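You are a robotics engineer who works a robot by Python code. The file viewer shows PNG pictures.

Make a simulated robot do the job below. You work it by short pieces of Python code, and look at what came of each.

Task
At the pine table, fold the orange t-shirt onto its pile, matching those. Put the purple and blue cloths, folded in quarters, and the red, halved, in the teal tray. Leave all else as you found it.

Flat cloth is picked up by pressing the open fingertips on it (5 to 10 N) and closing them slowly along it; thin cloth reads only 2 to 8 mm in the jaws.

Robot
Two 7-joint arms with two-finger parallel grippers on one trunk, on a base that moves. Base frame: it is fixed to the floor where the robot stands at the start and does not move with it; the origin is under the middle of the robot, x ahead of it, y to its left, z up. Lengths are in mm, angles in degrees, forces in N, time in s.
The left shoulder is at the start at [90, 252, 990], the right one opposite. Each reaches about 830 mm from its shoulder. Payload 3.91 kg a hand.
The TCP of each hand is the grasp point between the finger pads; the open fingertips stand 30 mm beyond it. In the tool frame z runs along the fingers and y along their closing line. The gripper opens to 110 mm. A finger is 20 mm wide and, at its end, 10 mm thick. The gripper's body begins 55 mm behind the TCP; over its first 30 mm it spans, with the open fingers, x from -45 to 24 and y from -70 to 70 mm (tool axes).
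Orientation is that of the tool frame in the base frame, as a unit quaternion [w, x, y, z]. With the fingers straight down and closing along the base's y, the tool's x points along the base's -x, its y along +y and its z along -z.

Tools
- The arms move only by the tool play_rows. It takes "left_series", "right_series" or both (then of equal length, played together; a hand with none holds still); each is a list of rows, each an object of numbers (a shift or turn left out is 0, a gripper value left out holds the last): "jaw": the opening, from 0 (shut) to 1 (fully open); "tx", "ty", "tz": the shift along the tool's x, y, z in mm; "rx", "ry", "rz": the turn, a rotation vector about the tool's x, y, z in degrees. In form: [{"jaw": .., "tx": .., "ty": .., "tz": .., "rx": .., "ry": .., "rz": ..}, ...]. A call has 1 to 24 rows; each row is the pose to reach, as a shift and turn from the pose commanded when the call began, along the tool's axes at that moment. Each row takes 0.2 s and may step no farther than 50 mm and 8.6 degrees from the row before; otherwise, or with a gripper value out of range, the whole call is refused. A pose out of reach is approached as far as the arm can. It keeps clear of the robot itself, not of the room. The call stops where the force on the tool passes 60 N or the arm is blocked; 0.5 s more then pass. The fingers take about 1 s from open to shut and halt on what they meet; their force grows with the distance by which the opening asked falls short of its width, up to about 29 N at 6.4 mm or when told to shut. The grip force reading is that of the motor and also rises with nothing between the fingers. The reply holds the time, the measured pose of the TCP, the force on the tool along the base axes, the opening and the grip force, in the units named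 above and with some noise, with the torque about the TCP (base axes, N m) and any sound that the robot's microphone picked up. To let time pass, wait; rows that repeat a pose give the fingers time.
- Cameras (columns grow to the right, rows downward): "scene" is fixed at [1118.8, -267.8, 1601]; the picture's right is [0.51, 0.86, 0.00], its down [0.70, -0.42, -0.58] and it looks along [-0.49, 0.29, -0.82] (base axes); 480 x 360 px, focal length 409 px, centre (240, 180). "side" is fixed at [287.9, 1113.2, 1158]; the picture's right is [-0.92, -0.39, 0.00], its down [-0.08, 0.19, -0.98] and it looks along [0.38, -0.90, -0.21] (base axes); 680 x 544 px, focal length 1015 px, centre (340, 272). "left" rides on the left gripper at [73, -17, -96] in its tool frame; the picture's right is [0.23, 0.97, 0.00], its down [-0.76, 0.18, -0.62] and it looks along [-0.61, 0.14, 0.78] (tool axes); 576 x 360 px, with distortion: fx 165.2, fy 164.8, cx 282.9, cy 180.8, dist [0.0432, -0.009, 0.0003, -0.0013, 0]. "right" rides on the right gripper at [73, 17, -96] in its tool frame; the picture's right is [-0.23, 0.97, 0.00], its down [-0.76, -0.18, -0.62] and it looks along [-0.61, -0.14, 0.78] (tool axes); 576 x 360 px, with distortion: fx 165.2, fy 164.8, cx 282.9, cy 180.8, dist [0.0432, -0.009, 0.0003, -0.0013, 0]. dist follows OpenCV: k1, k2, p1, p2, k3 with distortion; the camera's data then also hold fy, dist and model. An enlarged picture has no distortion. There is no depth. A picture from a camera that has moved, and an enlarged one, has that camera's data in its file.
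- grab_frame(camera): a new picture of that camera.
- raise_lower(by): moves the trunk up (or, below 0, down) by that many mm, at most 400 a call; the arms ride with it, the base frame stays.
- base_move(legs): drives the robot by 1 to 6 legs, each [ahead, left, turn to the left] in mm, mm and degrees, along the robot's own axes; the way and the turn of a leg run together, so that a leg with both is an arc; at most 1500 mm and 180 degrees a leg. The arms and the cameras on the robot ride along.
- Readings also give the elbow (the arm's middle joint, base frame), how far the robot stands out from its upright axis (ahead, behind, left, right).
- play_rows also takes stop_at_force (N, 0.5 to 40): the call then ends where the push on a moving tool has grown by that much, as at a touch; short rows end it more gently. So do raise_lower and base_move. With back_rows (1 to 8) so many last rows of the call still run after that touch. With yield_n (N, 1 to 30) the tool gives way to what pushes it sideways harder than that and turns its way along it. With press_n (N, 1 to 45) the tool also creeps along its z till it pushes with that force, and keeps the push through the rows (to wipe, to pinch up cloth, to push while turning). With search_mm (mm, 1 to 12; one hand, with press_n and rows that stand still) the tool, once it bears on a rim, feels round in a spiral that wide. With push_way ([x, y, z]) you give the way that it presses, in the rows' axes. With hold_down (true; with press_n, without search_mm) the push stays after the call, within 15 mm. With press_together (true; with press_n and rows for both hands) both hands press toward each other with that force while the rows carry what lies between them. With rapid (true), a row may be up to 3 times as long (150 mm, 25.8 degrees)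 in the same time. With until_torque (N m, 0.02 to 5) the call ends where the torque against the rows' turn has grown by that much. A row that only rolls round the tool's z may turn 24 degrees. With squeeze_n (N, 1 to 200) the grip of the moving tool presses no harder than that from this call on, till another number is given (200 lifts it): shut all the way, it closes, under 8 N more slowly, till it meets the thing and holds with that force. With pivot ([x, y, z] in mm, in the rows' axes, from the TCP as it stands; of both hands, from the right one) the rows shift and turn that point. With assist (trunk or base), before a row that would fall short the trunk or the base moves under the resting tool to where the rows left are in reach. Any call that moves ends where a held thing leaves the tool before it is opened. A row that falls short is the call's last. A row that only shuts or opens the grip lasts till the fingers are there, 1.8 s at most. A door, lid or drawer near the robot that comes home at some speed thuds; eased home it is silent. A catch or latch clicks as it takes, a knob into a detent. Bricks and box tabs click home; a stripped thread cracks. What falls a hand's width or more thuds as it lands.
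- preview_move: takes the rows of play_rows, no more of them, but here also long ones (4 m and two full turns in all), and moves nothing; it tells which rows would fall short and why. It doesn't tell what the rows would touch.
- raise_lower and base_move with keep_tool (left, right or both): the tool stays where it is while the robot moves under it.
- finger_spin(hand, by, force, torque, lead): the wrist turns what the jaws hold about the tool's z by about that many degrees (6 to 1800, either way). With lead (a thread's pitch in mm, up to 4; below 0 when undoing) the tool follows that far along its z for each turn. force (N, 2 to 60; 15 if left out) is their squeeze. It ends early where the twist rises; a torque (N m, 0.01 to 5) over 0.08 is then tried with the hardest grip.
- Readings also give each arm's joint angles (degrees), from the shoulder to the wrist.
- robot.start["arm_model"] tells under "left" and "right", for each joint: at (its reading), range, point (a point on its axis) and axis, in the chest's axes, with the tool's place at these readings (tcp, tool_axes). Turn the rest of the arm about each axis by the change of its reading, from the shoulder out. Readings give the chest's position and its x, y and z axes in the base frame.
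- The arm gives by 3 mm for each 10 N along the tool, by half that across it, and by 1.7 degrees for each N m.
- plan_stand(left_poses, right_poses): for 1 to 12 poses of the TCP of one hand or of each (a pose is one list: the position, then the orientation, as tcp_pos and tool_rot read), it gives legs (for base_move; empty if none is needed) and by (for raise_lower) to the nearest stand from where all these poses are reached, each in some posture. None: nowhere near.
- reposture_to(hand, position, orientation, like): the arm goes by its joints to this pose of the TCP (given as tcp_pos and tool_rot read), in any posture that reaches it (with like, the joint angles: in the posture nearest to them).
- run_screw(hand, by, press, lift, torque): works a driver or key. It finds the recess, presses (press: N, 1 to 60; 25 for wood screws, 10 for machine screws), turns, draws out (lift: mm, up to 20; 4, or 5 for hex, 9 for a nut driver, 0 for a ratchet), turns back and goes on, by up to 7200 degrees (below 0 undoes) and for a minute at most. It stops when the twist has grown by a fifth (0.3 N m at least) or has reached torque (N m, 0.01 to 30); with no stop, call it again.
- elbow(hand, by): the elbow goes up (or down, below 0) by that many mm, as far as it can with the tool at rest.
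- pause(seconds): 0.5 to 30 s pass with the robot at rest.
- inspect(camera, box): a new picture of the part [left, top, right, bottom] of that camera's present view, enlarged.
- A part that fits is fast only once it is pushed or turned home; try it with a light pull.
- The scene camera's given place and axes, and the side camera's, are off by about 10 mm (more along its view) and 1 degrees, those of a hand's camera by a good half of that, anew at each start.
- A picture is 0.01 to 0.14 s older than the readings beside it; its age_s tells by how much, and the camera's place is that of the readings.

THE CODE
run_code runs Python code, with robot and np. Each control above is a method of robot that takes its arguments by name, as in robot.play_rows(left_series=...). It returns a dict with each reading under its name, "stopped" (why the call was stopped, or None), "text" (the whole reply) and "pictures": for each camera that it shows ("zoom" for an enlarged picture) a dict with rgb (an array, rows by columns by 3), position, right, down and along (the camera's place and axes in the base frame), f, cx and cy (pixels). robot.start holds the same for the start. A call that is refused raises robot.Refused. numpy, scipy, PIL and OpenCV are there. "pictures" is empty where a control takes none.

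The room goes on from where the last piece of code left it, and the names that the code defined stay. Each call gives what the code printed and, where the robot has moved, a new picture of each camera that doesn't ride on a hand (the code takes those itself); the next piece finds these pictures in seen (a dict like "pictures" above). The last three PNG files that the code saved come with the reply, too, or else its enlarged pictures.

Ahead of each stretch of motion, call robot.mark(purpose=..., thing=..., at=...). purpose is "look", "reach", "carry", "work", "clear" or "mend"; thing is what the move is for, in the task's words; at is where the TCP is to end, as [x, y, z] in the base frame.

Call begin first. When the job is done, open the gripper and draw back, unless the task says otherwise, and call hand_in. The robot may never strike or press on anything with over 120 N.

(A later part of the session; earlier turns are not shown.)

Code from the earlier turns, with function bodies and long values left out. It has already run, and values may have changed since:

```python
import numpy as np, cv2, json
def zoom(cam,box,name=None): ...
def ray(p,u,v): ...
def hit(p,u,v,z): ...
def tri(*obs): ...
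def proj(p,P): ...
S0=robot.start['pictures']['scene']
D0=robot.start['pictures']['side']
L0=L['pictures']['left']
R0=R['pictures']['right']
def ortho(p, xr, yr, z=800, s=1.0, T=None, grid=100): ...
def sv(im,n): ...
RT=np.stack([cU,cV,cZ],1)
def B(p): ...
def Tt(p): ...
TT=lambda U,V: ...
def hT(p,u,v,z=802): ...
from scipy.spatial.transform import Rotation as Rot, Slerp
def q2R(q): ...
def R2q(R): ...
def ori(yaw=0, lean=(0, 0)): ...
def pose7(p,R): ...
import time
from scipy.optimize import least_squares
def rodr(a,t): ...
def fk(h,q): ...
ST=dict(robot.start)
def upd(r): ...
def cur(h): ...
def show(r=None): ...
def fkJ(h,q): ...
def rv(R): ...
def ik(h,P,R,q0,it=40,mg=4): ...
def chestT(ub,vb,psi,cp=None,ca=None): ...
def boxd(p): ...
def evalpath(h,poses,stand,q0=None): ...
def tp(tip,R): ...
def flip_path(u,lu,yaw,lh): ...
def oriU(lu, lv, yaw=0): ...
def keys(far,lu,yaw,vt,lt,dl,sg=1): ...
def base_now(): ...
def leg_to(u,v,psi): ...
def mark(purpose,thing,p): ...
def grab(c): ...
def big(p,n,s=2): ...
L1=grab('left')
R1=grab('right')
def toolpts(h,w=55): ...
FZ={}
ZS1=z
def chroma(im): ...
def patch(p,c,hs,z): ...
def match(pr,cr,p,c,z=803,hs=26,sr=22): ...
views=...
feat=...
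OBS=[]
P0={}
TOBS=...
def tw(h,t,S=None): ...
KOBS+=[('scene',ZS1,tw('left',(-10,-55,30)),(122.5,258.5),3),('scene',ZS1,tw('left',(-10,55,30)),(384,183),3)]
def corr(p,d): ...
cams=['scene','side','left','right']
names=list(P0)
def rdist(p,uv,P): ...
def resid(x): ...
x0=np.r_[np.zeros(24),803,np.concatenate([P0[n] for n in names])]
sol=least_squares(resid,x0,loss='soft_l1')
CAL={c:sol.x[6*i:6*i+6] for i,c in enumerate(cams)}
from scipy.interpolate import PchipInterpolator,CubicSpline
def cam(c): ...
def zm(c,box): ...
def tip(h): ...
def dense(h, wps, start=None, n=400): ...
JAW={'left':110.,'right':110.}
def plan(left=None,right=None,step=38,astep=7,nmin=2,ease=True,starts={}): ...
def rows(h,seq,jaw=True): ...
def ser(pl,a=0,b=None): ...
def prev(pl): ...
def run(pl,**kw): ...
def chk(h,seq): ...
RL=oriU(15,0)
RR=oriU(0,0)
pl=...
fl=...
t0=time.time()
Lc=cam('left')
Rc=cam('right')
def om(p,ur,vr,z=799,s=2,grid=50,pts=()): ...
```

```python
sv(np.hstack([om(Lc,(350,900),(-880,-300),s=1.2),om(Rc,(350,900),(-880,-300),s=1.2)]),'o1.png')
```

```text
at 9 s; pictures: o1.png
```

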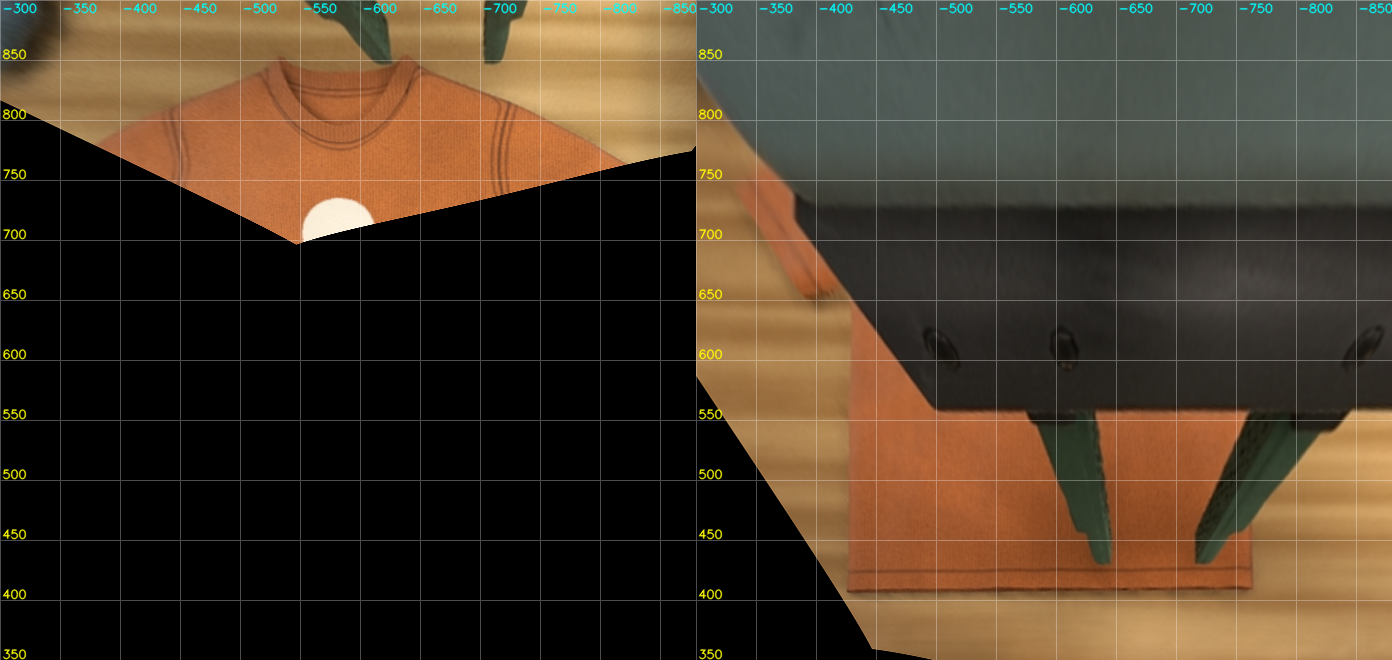

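```python
def pinch(hs,force=8,nwait=4,nclose=8):
    kw={}
    for h in hs:
        j=JAW[h]/110;kw[h+'_series']=[{'jaw':j}]*nwait+[{'jaw':round(j*(1-(i+1)/nclose),3)} for i in range(nclose)]+[{'jaw':0}]*2;JAW[h]=0.
    r=upd(robot.play_rows(**kw,press_n=force));show(r);return r
pl=plan(left=[((813,-670,812),RL)],right=[((422,-682,812),RR)],step=20)
run(pl)
t0=time.time();r=pinch(['left','right']);print(r['text'],time.time()-t0)
def hands(n='h.png',box=(150,60,420,260)):
    a=zm('left',list(box));b=zm('right',list(box));sv(np.hstack([a['rgb'],b['rgb']]),n);return a,b
hands()
def sidez(box,n='s.png'):
    z=zm('side',list(box));sv(cv2.resize(z['rgb'],None,fx=1.5,fy=1.5,interpolation=cv2.INTER_CUBIC),n);return z
sidez((240,200,600,340));
```

```text
left tcp [ 809.2 -670.3  829.6] tip [ 817.1 -670.3  800.6] z [ 0.26  0.   -0.97] y [0. 1. 0.] F [-2.2  1.   8.7] w 6.0 g 3.2 q [95.2, 2.7, -95.6, 37.9, -109.9, 68.8, -107.2]
right tcp [ 422.  -682.1  835.1] tip [ 422.2 -682.   805.1] z [ 0.01  0.   -1.  ] y [-0.  1.  0.] F [ 0.5 -0.1  9.2] w 6.4 g 4.8 q [93.2, 31.5, -103.3, 120.7, -114.9, 78.7, -118.0]
base [ 182. -420.] hd -31.4 t 19.4 chest [ 207. -435. 1199.]
time_s: 19.4
left_tcp_pos: [993.9, -341.0, 829.6]
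left_tool_rot: [0.13, -0.177, 0.975, 0.024]
left_ft_force: [-2.4, 0.2, 8.7]
left_mean force: [-1.22, 0.19, 7.21]
left_ft_torque: [0.02, 0.02, 0.0]
left_grip_width: 6.0
left_finger_force: 3.2
left_joint angles: [95.2, 2.7, -95.6, 37.9, -109.9, 68.8, -107.2]
left_elbow: [726.0, -162.1, 1099.2]
right_tcp_pos: [635.9, -488.9, 835.1]
right_tool_rot: [0.003, -0.18, 0.984, 0.002]
right_ft_force: [0.5, 0.1, 9.2]
right_mean force: [0.4, -0.62, 7.36]
right_ft_torque: [-0.03, 0.02, 0.01]
right_grip_width: 6.4
right_finger_force: 4.8
right_joint angles: [93.2, 31.5, -103.3, 120.7, -114.9, 78.7, -118.0]
right_elbow: [571.8, -782.8, 1095.1]
left joints allow a turn about the tool's z of: [60.0, -290.0]
right joints allow a turn about the tool's z of: [320.0, -60.0]
trunk travel left (down, up): [-450.0, 64.0]
robot x, y, heading: [318.9, -328.3, -10.7]
stands out: [700.0, 280.0, 310.0, 470.0]
chest position: [347.6, -333.6, 1198.7]
chest axes: [[0.9198, -0.1725, -0.3525], [0.1844, 0.9829, 0.0001], [0.3464, -0.065, 0.9358]] 111.98483896255493
at 19 s; pictures: scene, side, h.png, s.png
```

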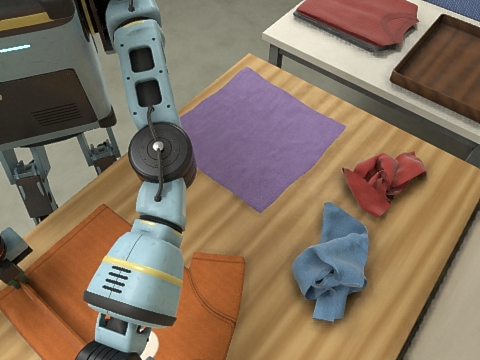

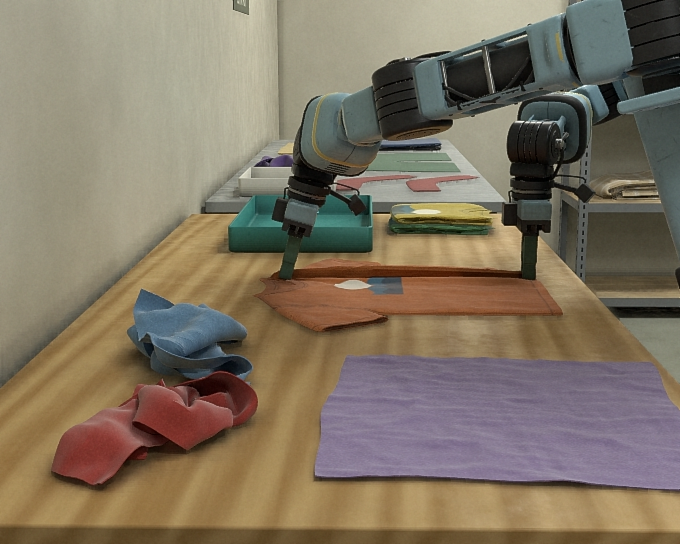

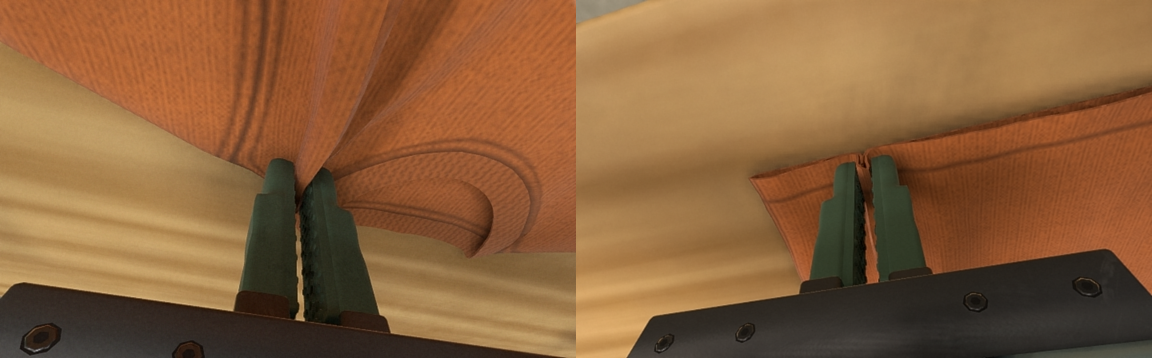

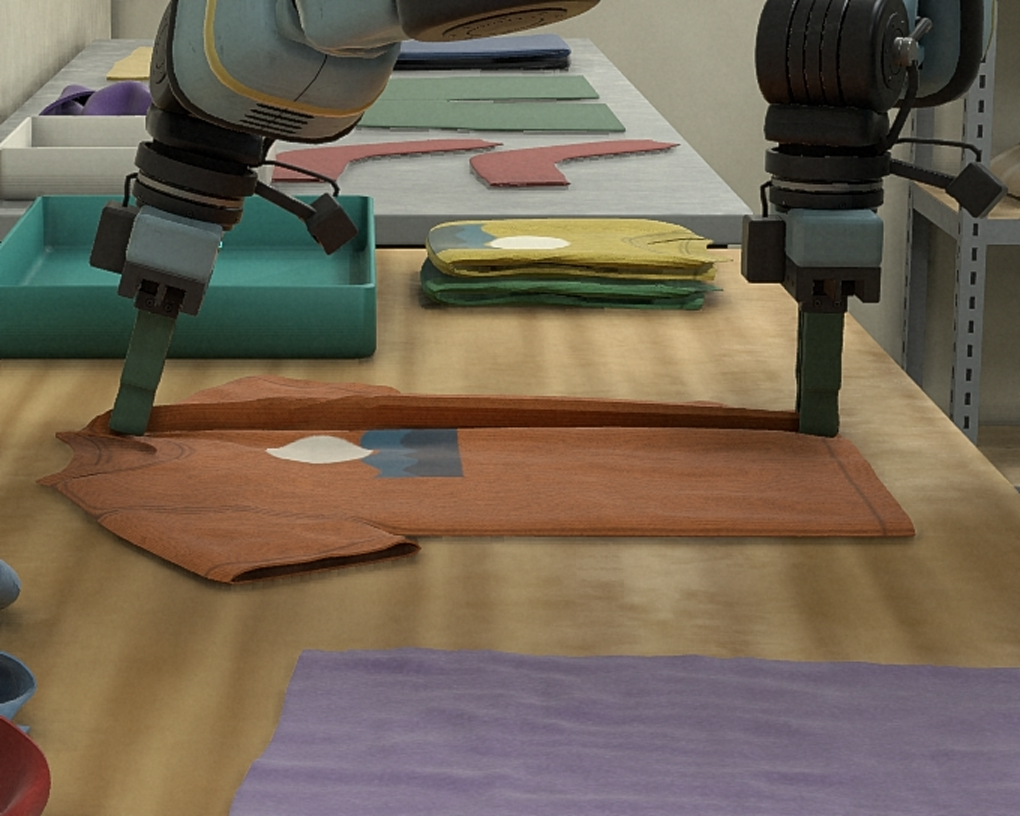

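```python
a=zm('right',[255,120,325,164]);b=zm('left',[255,120,325,164]);sv(cv2.resize(np.hstack([a['rgb'],b['rgb']]),None,fx=1.3,fy=1.3,interpolation=cv2.INTER_CUBIC),'h.png')
r=upd(robot.grab_frame(camera='scene'));show(r)
```

```text
left tcp [ 809.2 -670.3  829.6] tip [ 817.1 -670.3  800.6] z [ 0.26  0.   -0.97] y [0. 1. 0.] F [-2.2  1.   8.7] w 6.0 g 3.2 q [95.2, 2.7, -95.6, 37.9, -109.9, 68.8, -107.2]
right tcp [ 422.  -682.1  835.1] tip [ 422.2 -682.   805.1] z [ 0.01  0.   -1.  ] y [-0.  1.  0.] F [ 0.5 -0.1  9.2] w 6.4 g 4.8 q [93.2, 31.5, -103.3, 120.7, -114.9, 78.7, -118.0]
base [ 182. -420.] hd -31.4 t 19.4 chest [ 207. -435. 1199.]
at 19 s; pictures: h.png
```

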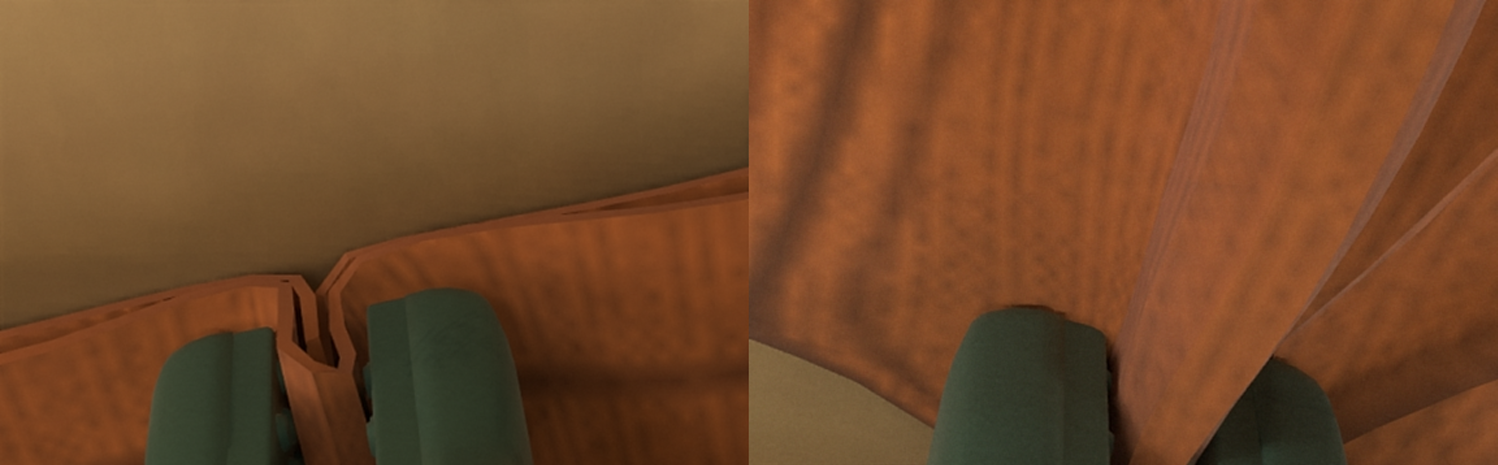

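```python
def pv(pl):
    n=len(next(iter(pl.values())));k=int(np.ceil(n/24))
    p2={h:s[::-1][::k][::-1] for h,s in pl.items()}
    r=robot.preview_move(**ser(p2));return (n,r['text'][:230])
def flip(vt,lt,du,le,lue,ve=None):
    ve=ve or vt+350
    W=lambda u,lu,lue,dz:[((u,-690,900+dz),oriU(lu,-8)),((u+du*.3,vt+50,1060+dz),oriU(lu,lt*.7)),((u+du*.6,vt,1170+dz),oriU(lu,lt)),((u+du,vt+180,1000+dz),oriU((lu+lue)/2,(lt+le)/2)),((u+du,ve,820+dz),oriU(lue,le))]
    return plan(left=W(816,15,15,-4),right=W(423,0,lue,0))
for a in[(-820,-45,30,-28,-15),(-820,-55,30,-20,-10),(-820,-55,45,-25,-12),(-820,-55,30,-15,0),(-830,-55,30,-30,-20)]:
    print(a,pv(flip(*a)))
```

```text
(-820, -45, 30, -28, -15) (25, "right hand would fall short: row 12, 13 (row 12: the arm would meet the robot's body; short by 73.0 mm and 4.0 degrees; no clear posture reaches the last pose from here; it does with the base 71.0 mm ahead and 71.0 to the left; it")
(-820, -55, 30, -20, -10) (25, "right hand would fall short: row 12, 13 (row 12: the arm would meet the robot's body; short by 11.0 mm and 1.0 degrees; no clear posture reaches the last pose from here; it does with the base 71.0 mm ahead and 71.0 to the left; it")
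(-820, -55, 45, -25, -12) (25, "right hand would fall short: row 12, 13 (row 12: the arm would meet the robot's body; short by 47.0 mm and 4.0 degrees; no clear posture reaches the last pose from here; it does with the base 71.0 mm ahead and 71.0 to the left; it")
(-820, -55, 30, -15, 0) (25, 'every row is in reach')
(-830, -55, 30, -30, -20) (25, "right hand would fall short: row 11, 12, 13 (row 11: the arm would meet the robot's body; short by 11.0 mm and 1.0 degrees; no clear posture reaches the last pose from here; it does with the base 71.0 mm ahead and 71.0 to the left")
at 19 s; pictures: scene, side
```

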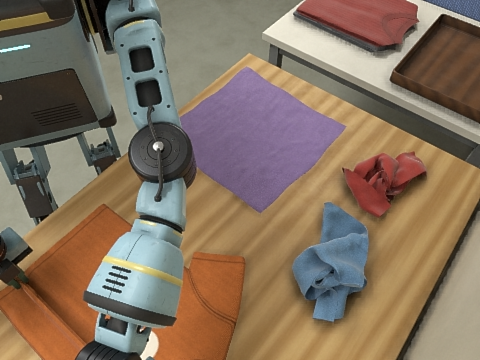

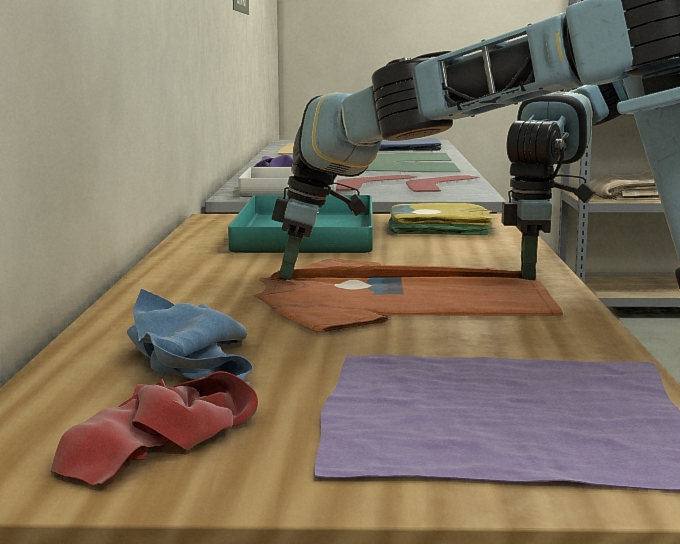

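```python
r=upd(robot.grab_frame(camera='scene'));show(r)
W=lambda u,lu,dz:[((u,-688,890+dz),oriU(lu,-6)),((u+8,-765,1050+dz),oriU(lu,-35)),((u+15,-820,1165+dz),oriU(lu,-55))]
pl=plan(left=W(816,15,-4),right=W(423,0,0),step=26,astep=5)
print(pv(pl))
mark('work','orange t-shirt',(438,-795,1182))
t0=time.time();run(pl);show();print(time.time()-t0)
a=cam('left');b=cam('right');sv(np.hstack([a['rgb'],b['rgb']]),'h.png')
```

```text
left tcp [ 809.2 -670.3  829.6] tip [ 817.1 -670.3  800.6] z [ 0.26  0.   -0.97] y [0. 1. 0.] F [-2.2  1.   8.7] w 6.0 g 3.2 q [95.2, 2.7, -95.6, 37.9, -109.9, 68.8, -107.2]
right tcp [ 422.  -682.1  835.1] tip [ 422.2 -682.   805.1] z [ 0.01  0.   -1.  ] y [-0.  1.  0.] F [ 0.5 -0.1  9.2] w 6.4 g 4.8 q [93.2, 31.5, -103.3, 120.7, -114.9, 78.7, -118.0]
base [ 182. -420.] hd -31.4 t 19.4 chest [ 207. -435. 1199.]
(16, 'every row is in reach')
left tcp [ 824.2 -796.7 1172.8] tip [ 831.9 -820.4 1156.1] z [ 0.26 -0.79 -0.56] y [-0.    0.58 -0.82] F [-0.5  0.2  0.4] w 3.6 g 28.9 q [111.0, 11.3, -71.6, 53.9, -101.6, 48.8, -99.2]
right tcp [ 439.8 -796.3 1178. ] tip [ 439.6 -820.9 1160.8] z [-0.01 -0.82 -0.57] y [-0.01  0.57 -0.82] F [ 1.5 -1.1 -2.8] w 3.6 g 28.8 q [155.0, 18.7, -115.9, 122.5, -86.2, 110.0, -123.9]
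base [ 182. -420.] hd -31.4 t 23.1 chest [ 208. -436. 1199.]
45.030627489089966
at 23 s; pictures: scene, side, h.png
```

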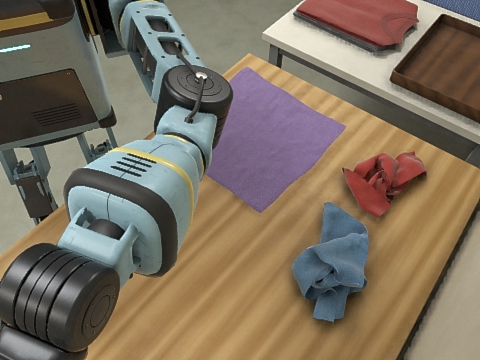

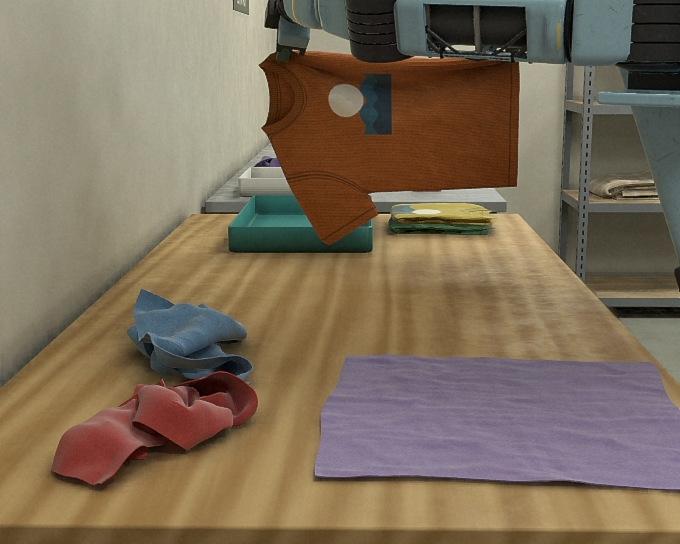

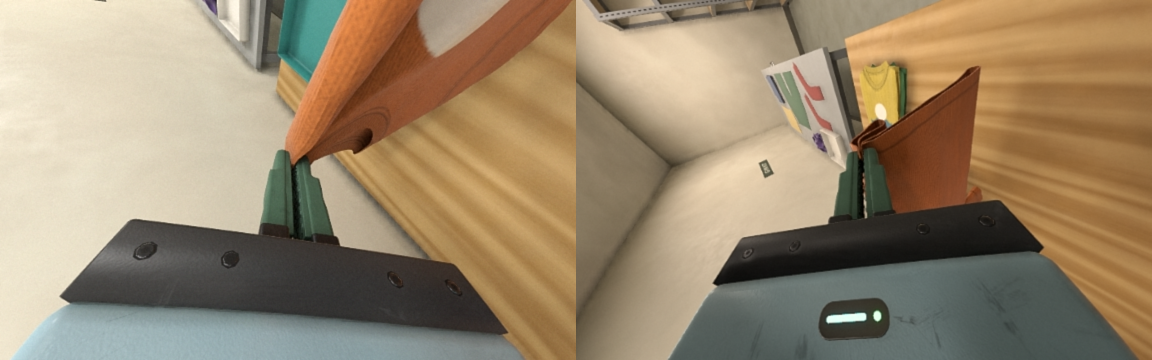

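```python
def hitv(p,u,v,vv):
    o,d=ray(p,u,v);o=Tt(o);d=Tt(d);return (o+d*(vv-o[1])/d[1]).round()
Dc=corr(seen['side'],CAL['side'])
print([hitv(Dc,u,v,-828) for u,v in[(329,246),(378,215),(517,186),(519,62),(372,192)]])
zpile=zm('right',[265,50,345,130]);zh=zm('right',[250,55,420,170])
sv(np.hstack([om(zpile,(380,680),(-1320,-1040),z=842,s=1.8)[:540],cv2.resize(zh['rgb'],(864,540))]),'h.png')
def lay(ve,le,du):
    W=lambda u,lu,dz:[((u+15+du*.3,-760,1105+dz),oriU(lu,-52)),((u+15+du*.8,-630,975+dz),oriU(lu,-38)),((u+15+du,ve-35,850+dz),oriU(lu,le-3)),((u+15+du,ve,816+dz),oriU(lu,le))]
    return plan(left=W(816,15,-4),right=W(423,0,0),step=24,astep=5)
for a in[(-470,-15,10),(-475,-20,10),(-480,-20,20),(-470,-15,20),(-480,-25,0)]:print(a,pv(lay(*a)))
```

```text
[array([ 750., -828.,  819.]), array([ 664., -828.,  875.]), array([ 422., -828.,  928.]), array([ 427., -828., 1139.]), array([ 675., -828.,  916.])]
(-470, -15, 10) (21, 'every row is in reach')
(-475, -20, 10) (21, "right hand would fall short: row 20 (row 20: the arm would meet the robot's body; short by 21.0 mm and 1.0 degrees; another posture of the arm reaches the last pose; with assist the robot looks for a place from which the rows are ")
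(-480, -20, 20) (21, "right hand would fall short: row 20 (row 20: the arm would meet the robot's body; short by 21.0 mm and 1.0 degrees; another posture of the arm reaches the last pose; with assist the robot looks for a place from which the rows are ")
(-470, -15, 20) (21, 'every row is in reach')
(-480, -25, 0) (21, "right hand would fall short: row 18, 20 (row 18: the arm would meet the robot's body; short by 10.0 mm and 1.0 degrees; another posture of the arm reaches the last pose; with assist the robot looks for a place from which the rows ")
at 26 s; pictures: scene, side, h.png
```

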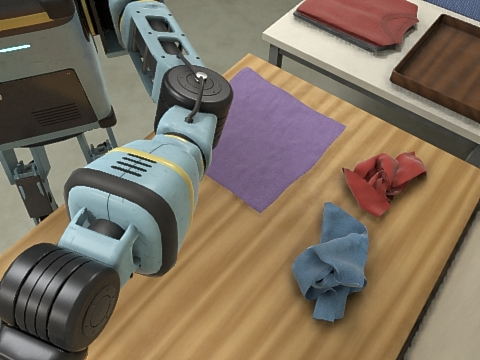

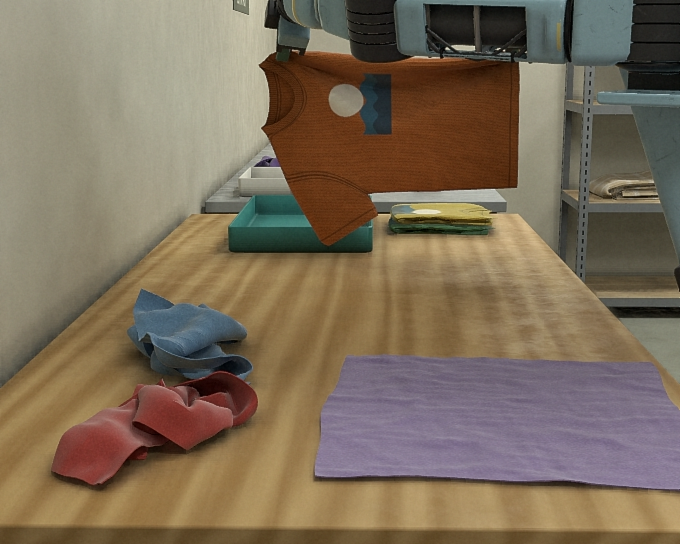

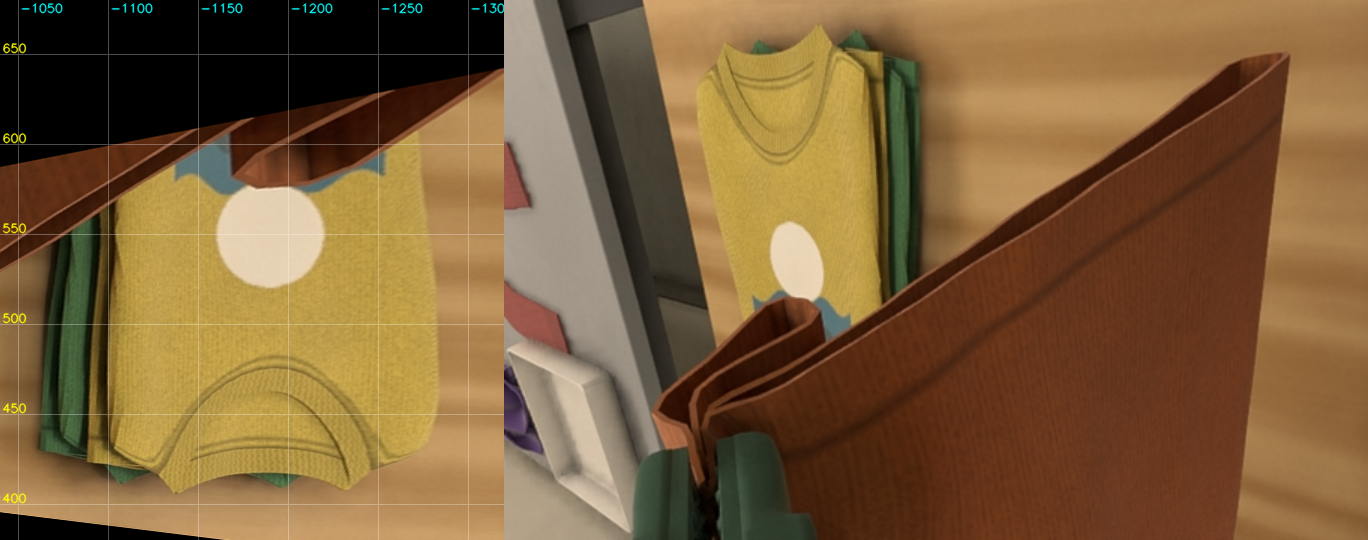

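```python
pl=lay(-470,-15,10)
mark('work','orange t-shirt',(448,-462,845))
t0=time.time();run(pl);show();print(time.time()-t0)
a=cam('left');b=cam('right');sv(np.hstack([a['rgb'],b['rgb']]),'h.png');sidez((220,200,600,350));
```

```text
left tcp [ 834.  -462.3  838.8] tip [ 841.8 -469.8  810.8] z [ 0.26 -0.25 -0.93] y [ 0.    0.97 -0.26] F [-0.8 -0.   0. ] w 3.6 g 29.4 q [89.7, 49.9, -89.5, 88.8, -115.2, 55.9, -101.1]
right tcp [ 448.8 -460.9  845.4] tip [ 448.9 -468.7  816.4] z [ 0.01 -0.26 -0.97] y [-0.    0.97 -0.26] F [ 0.5 -0.5 -1. ] w 3.6 g 28.6 q [98.0, -17.7, -110.8, 98.7, -105.5, 90.7, -90.8]
base [ 182. -420.] hd -31.4 t 31.3 chest [ 208. -436. 1198.]
51.457674980163574
at 32 s; pictures: scene, side, h.png, s.png
```

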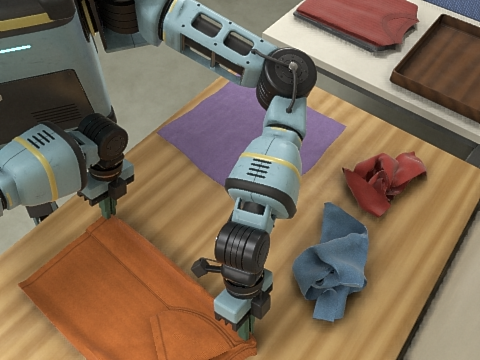

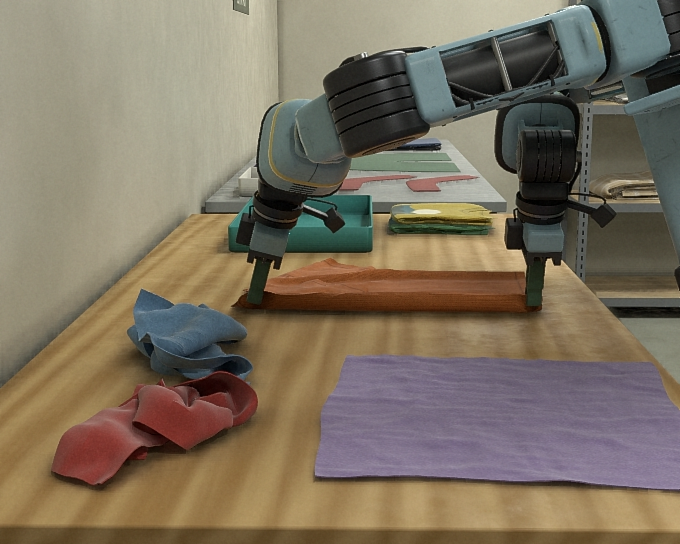

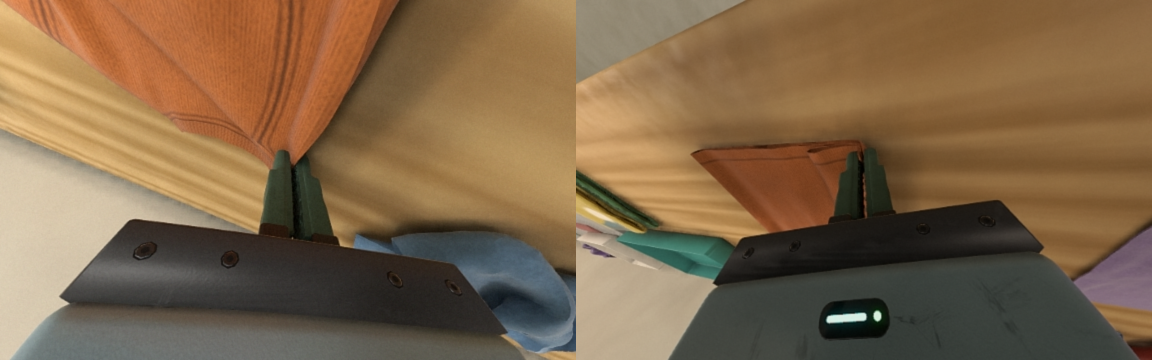

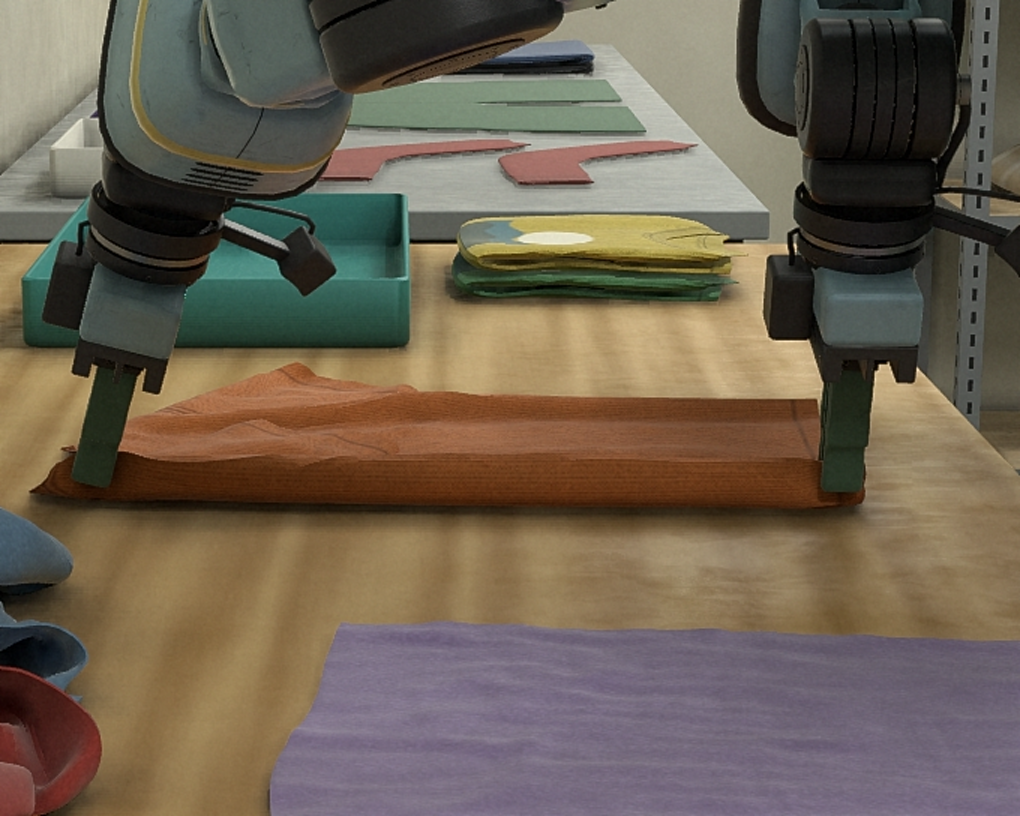

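```python
Sc=corr(seen['scene'],CAL['scene']);Dc=corr(seen['side'],CAL['side'])
print(hT(Sc,18,284,800),hT(Dc,331,259,802),hT(corr(b,np.zeros(6)),692-576,152,803))
def release(hs,w=40,n=3,shift=(0,0,2)):
    pl={}
    for h in hs:
        p,R=cur(h);pl[h]=[(p+np.array(shift)*(i+1)/n,R,6+(w-6)*(i+1)/n) for i in range(n)]
    return pl
def cat(*pls):
    return {h:sum([p[h] for p in pls],[]) for h in pls[0]}
def ends(pl): return {h:s[-1][:2] for h,s in pl.items()}
def after(pl,**kw):
    old=dict(JAW)
    for h,s in pl.items():JAW[h]=s[-1][2]
    p2=plan(starts=ends(pl),**kw);JAW.update(old);return cat(pl,p2)
p1=release(['left','right'],w=42,n=4,shift=(0,2,4))
pl=after(p1,left=[((842,-470,860),oriU(15,-12),45),((800,-640,890),oriU(22,-4),45),((765,-790,850),oriU(28,0),45)],
        right=[((449,-469,865),oriU(0,-10),42),((449,-600,890),oriU(0,-3),42),((449,-700,850),oriU(0,0),42)])
print(pv(pl),chk('left',pl['left']))
print(chk('left',[(np.array((765,-795,800))-30*oriU(l,0)[:,2],oriU(l,0),0) for l in(20,24,28,32,36)]))
```

```text
[ 422. -684.  800.] [ 745. -798.  802.] [ 432. -710.  803.]
(16, "left hand would fall short: row 15, 16 (row 15: the arm would meet the robot's body; short by 3.0 mm and 0.0 degrees; the last pose is in reach with the trunk moved by -50.0 mm; with assist the robot looks for a place from which t") ([0, 0, 0, 0, 0, 0, 0, 0, 0, 0, 0, 0, 0, 0, 0, 73], array([  97.,  -20.,  -97.,   20., -122.,   70., -100.]))
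([185, 81, 23, 20, 18], array([  89.,  -22.,  -90.,   16., -142.,   62.,  -94.]))
at 32 s; pictures: scene, side
```

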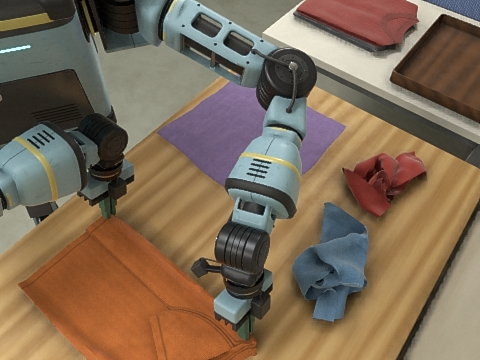

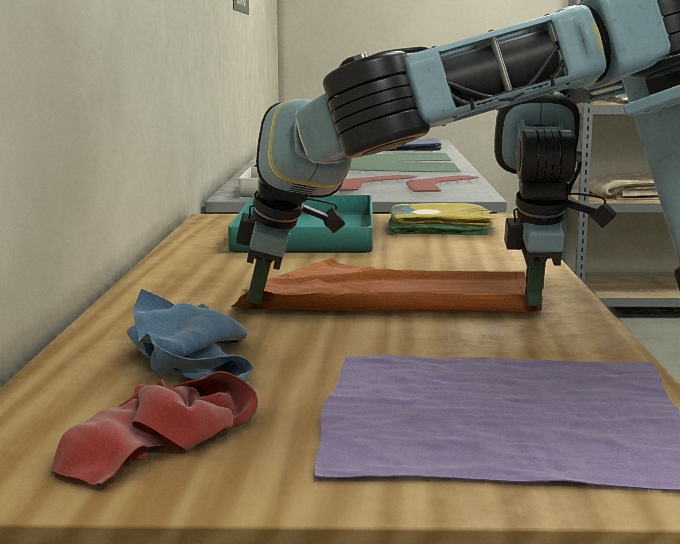

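```python
p1=release(['left','right'],w=42,n=4,shift=(0,2,4))
pl=after(p1,left=[((842,-470,860),oriU(15,-12),45),((815,-530,895),oriU(18,-5),45)],
        right=[((449,-469,865),oriU(0,-10),42),((445,-520,895),oriU(0,-3),42)])
mark('clear','orange t-shirt',(445,-520,925))
run(pl)
mark('reach','orange t-shirt',(449,-700,880))
r=upd(robot.base_move(legs=[leg_to(190,-520,-31.4)]));show(r)
Sc=cam('scene');a=cam('left');b=cam('right')
sv(np.hstack([om(x,(380,920),(-880,-380),z=803,s=1) for x in(Sc,a,b)]),'o1.png');sidez((220,200,600,350));
```

```text
left tcp [ 813.6 -629.1  924.2] tip [ 822.8 -631.6  895.8] z [ 0.31 -0.08 -0.95] y [ 0.    1.   -0.09] F [-0.2 -0.2  0. ] w 44.6 g 0.0 q [100.8, 39.2, -90.6, 91.4, -115.7, 77.0, -92.1]
right tcp [ 453.1 -620.2  924.9] tip [ 453.1 -621.5  894.9] z [-0.   -0.04 -1.  ] y [ 0.    1.   -0.04] F [ 0.3 -0.3  0.1] w 42.4 g 0.0 q [103.9, 1.1, -99.0, 116.1, -100.3, 87.5, -95.2]
base [ 190. -521.] hd -31.2 t 36.0 chest [ 216. -536. 1199.]
at 36 s; pictures: scene, side, o1.png, s.png
```

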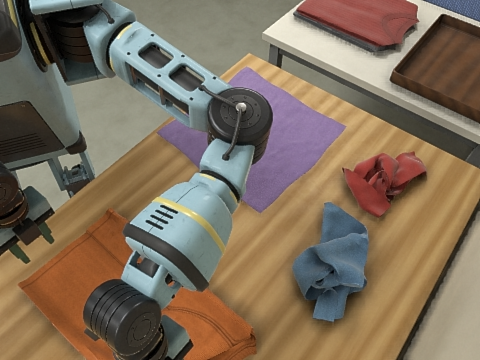

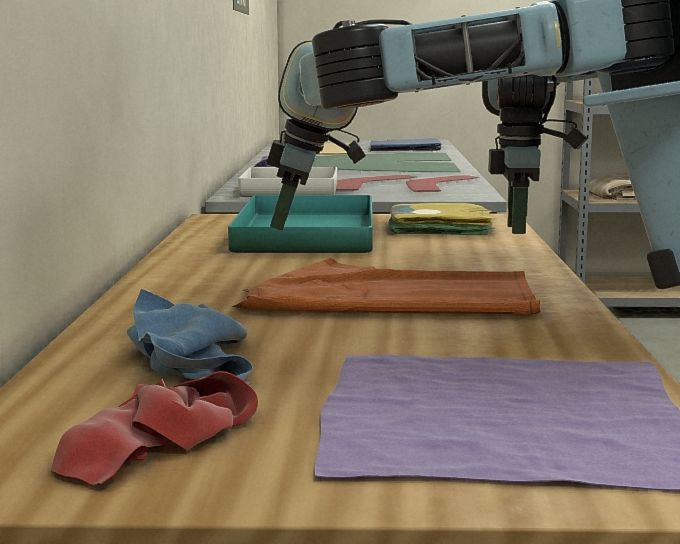

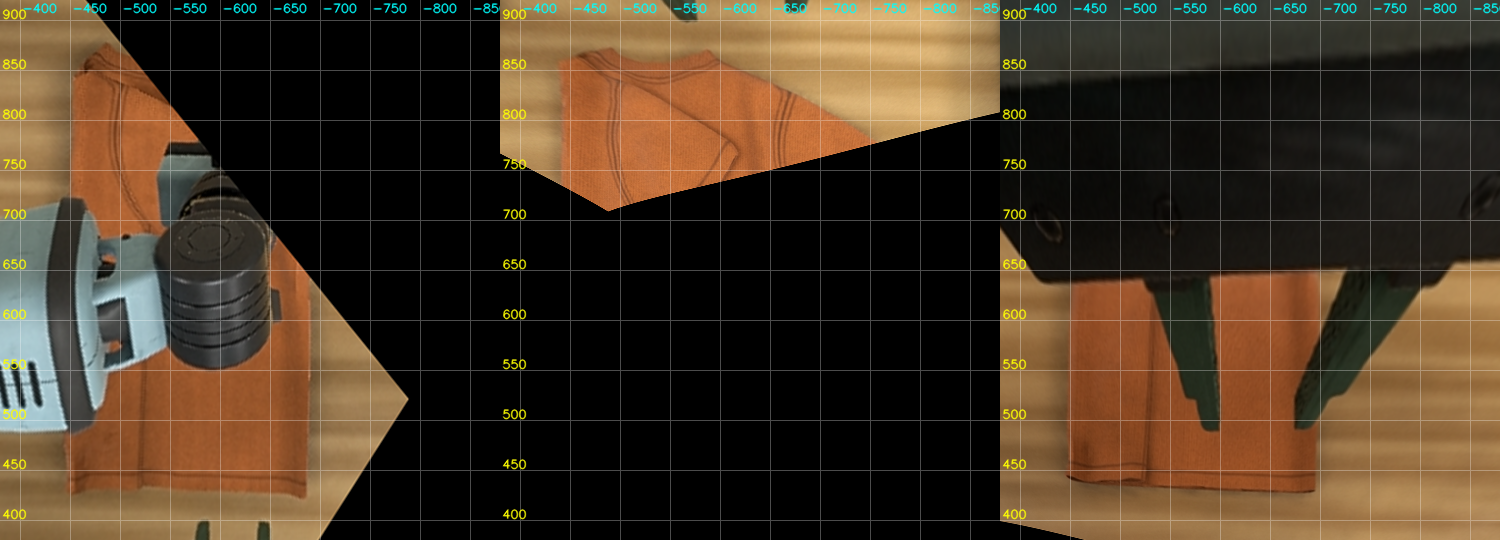

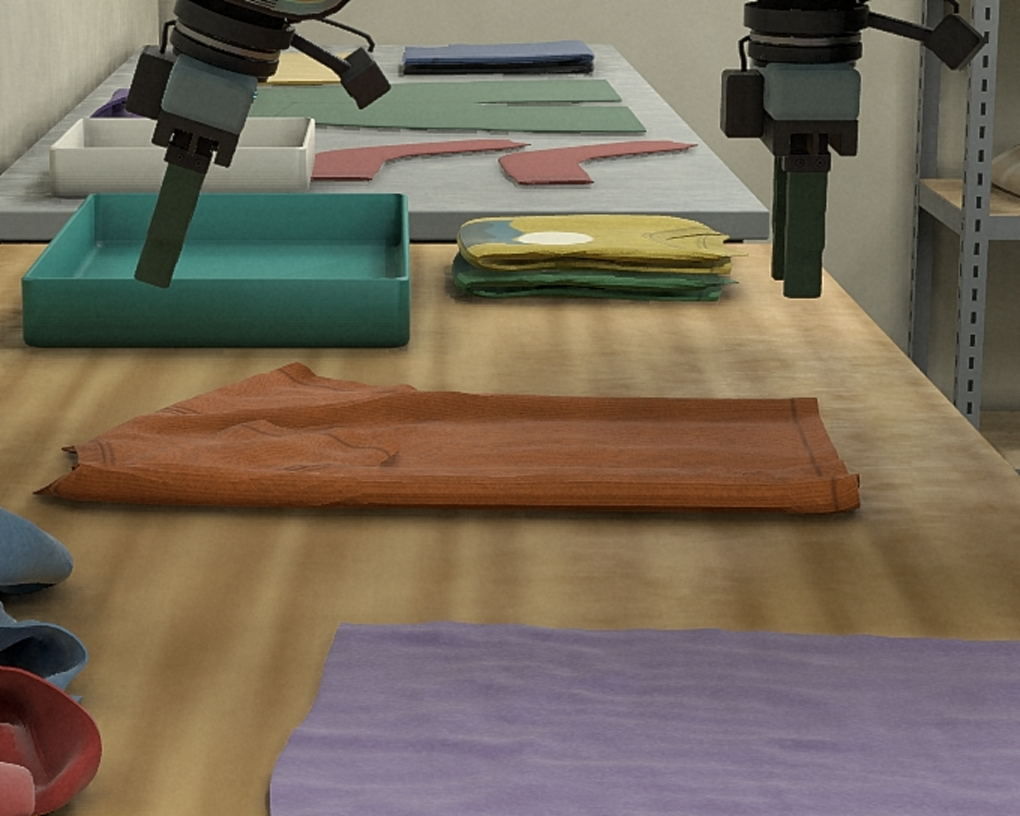

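```python
pl=plan(left=[((775,-720,880),oriU(18,-2),45),((755,-760,845),oriU(18,0),45)],right=[((448,-675,875),oriU(0,-1),42),((446,-694,845),oriU(0,0),42)],step=30)
print(pv(pl));run(pl);show()
a=cam('left');b=cam('right')
sv(np.hstack([om(a,(650,900),(-850,-420),z=799,s=1.8),om(b,(380,630),(-780,-420),z=804,s=1.8)]),'o1.png')
```

```text
(7, 'every row is in reach')
left tcp [ 745.6 -759.4  874. ] tip [ 754.9 -759.5  845.5] z [ 0.31 -0.   -0.95] y [-0.  1. -0.] F [ 0.1 -0.   0.2] w 44.6 g 0.1 q [97.5, 13.3, -93.6, 71.8, -118.6, 80.4, -85.6]
right tcp [ 446.1 -693.4  874.9] tip [ 446.1 -693.6  844.9] z [ 0. -0. -1.] y [ 0.  1. -0.] F [-0.2 -0.5  0.1] w 42.4 g 0.0 q [100.3, 15.1, -104.6, 119.9, -107.7, 80.7, -103.6]
base [ 190. -522.] hd -31.2 t 37.8 chest [ 217. -536. 1199.]
at 38 s; pictures: scene, side, o1.png
```

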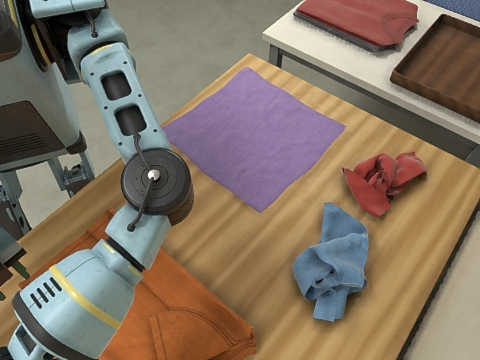

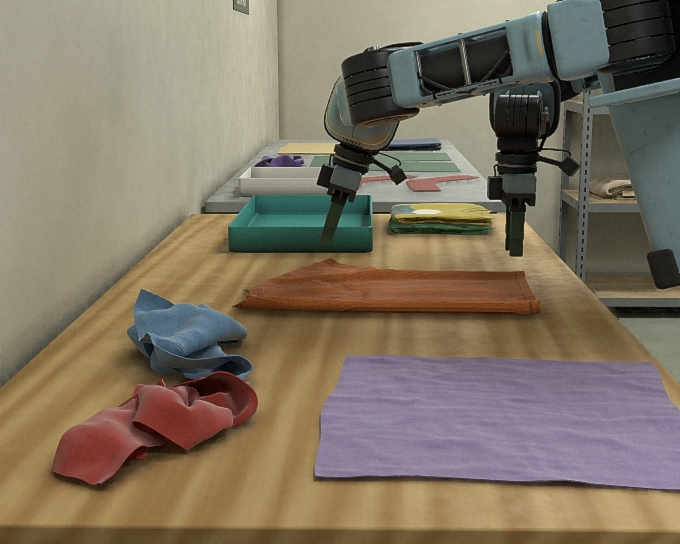

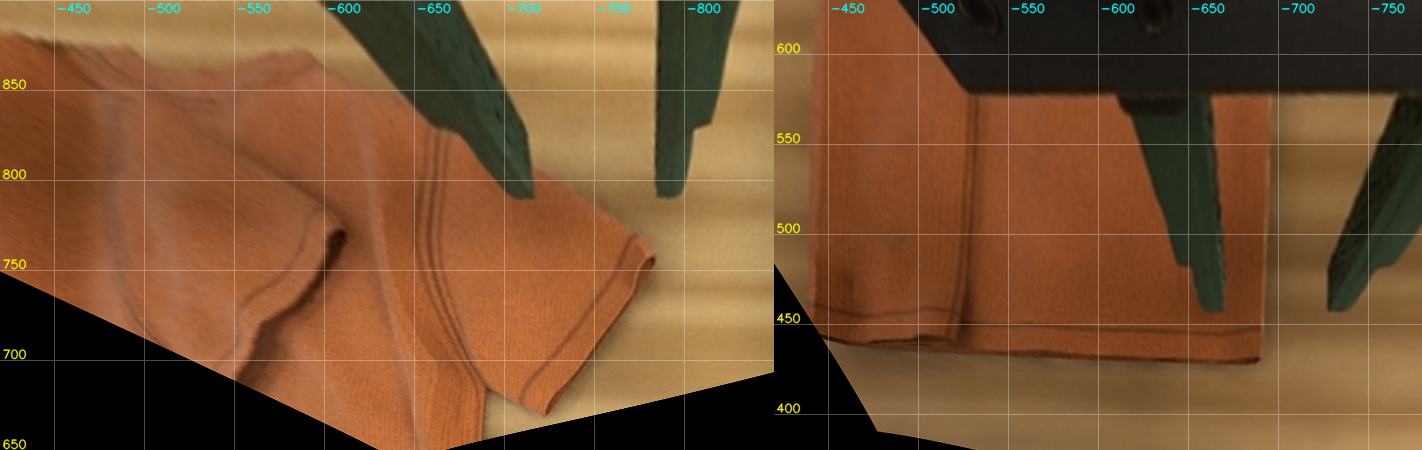

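```python
def pinch(hs,force=7,nwait=2,nclose=5,keep={}):
    # keep[h]: table-frame direction of the finger that stays put
    kw={}
    for h in hs:
        w=JAW[h];j=w/110;sg=0
        if h in keep: sg=np.sign(cur(h)[1][:,1]@np.array(keep[h],float))
        rr=[{'jaw':j}]*nwait
        for i in range(nclose):
            f=(i+1)/nclose;wi=w+(8-w)*f if i<nclose-1 else 0
            rr.append({'jaw':round(wi/110,3),'ty':round(float(sg*(w-max(wi,5))/2),2)})
        kw[h+'_series']=rr+[rr[-1]]*2;JAW[h]=0.
    r=upd(robot.play_rows(**kw,press_n=force));show(r);return r
run(plan(left=[((756,-767,806),oriU(18,0))],right=[((446,-686,810),oriU(0,0))],step=20))
t0=time.time();r=pinch(['left','right'],keep={'left':(0,1,0),'right':(0,1,0)});print(time.time()-t0)
a,b=hands(box=(200,90,380,200))
```

```text
left tcp [ 748.9 -748.7  829.6] tip [ 758.4 -748.6  801.2] z [ 0.32  0.   -0.95] y [0. 1. 0.] F [ 0.7 -2.2  8.9] w 2.4 g 29.8 q [93.9, 13.5, -95.9, 69.4, -121.3, 76.1, -85.5]
right tcp [ 445.5 -668.2  833.8] tip [ 445.5 -668.1  803.8] z [ 0.  0. -1.] y [0. 1. 0.] F [-0.  -1.7  6. ] w 3.2 g 6.8 q [95.4, 10.6, -107.7, 115.2, -112.8, 78.5, -101.9]
base [ 190. -522.] hd -31.2 t 41.0 chest [ 216. -536. 1199.]
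18.967360258102417
at 41 s; pictures: scene, side, h.png
```

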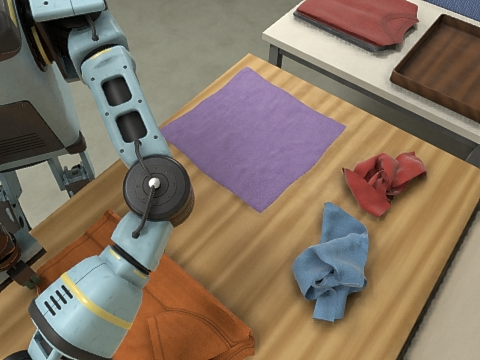

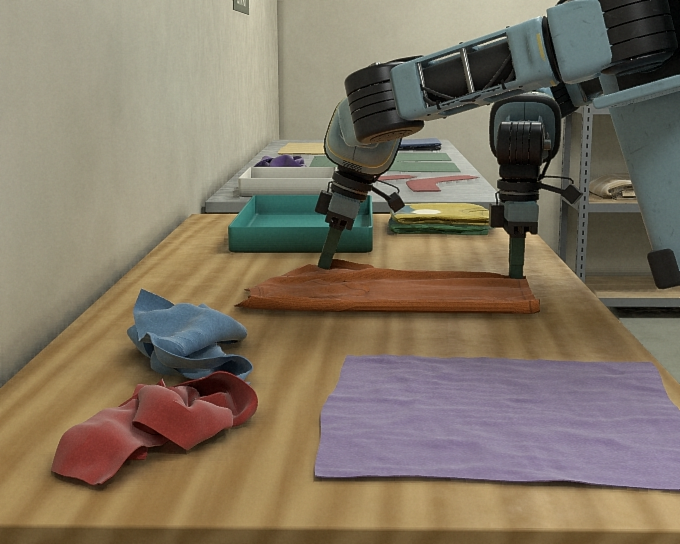

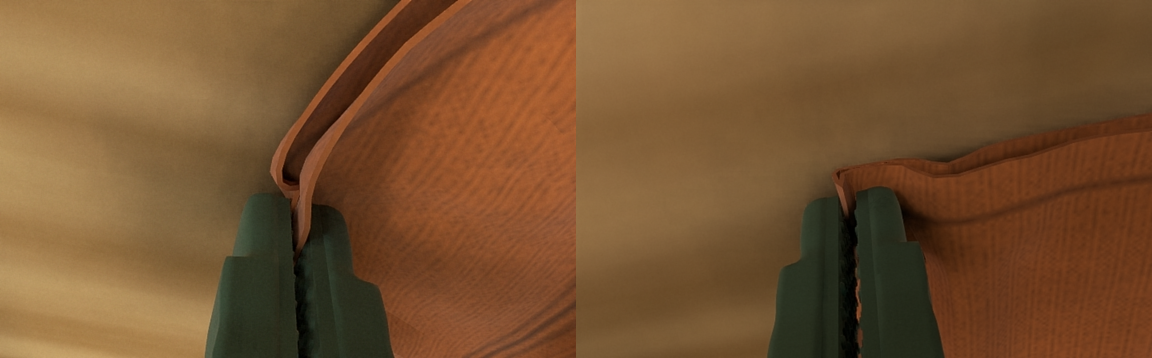

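```python
def arc(p0,p1,hf,Rf,ths=(35,65,95,125,155,180)):
    p0=np.array(p0,float);p1=np.array(p1,float);Rr=np.linalg.norm((p1-p0)[:2])/2;o=[]
    for t in ths:
        f=(1-np.cos(np.radians(t)))/2;p=p0+(p1-p0)*f;p[2]+=hf*Rr*np.sin(np.radians(t));o.append((p,Rf(t/180)))
    return o
pl=plan(left=arc(tip('left'),(760,-512,816),0.78,lambda f:oriU(18,-35*f)),right=arc(tip('right'),(446,-598,817),0.85,lambda f:oriU(0,-20*f)),step=20,astep=4)
print(pv(pl))
mark('work','orange t-shirt',(446,-588,845))
run(pl);show()
a=cam('left');b=cam('right')
sv(np.hstack([om(a,(650,900),(-750,-400),z=808,s=1.8),om(b,(380,630),(-750,-400),z=812,s=1.8)]),'o1.png');sidez((220,220,560,340));hands(box=(200,90,380,200));
```

```text
(19, 'every row is in reach')
left tcp [ 751.9 -494.   836.8] tip [ 760.9 -510.3  813.3] z [ 0.3  -0.54 -0.78] y [-0.    0.82 -0.57] F [-0.4 -0.   0.7] w 2.4 g 29.2 q [77.1, 72.2, -89.5, 115.1, -135.8, 31.4, -80.1]
right tcp [ 446.2 -587.8  843. ] tip [ 446.1 -598.1  814.8] z [-0.   -0.35 -0.94] y [-0.    0.94 -0.35] F [-0.2 -0.  -0.9] w 2.8 g 4.9 q [96.4, -15.6, -111.4, 101.1, -107.1, 96.2, -90.0]
base [ 190. -522.] hd -31.2 t 45.3 chest [ 217. -536. 1199.]
at 45 s; pictures: scene, side, o1.png, s.png, h.png
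```

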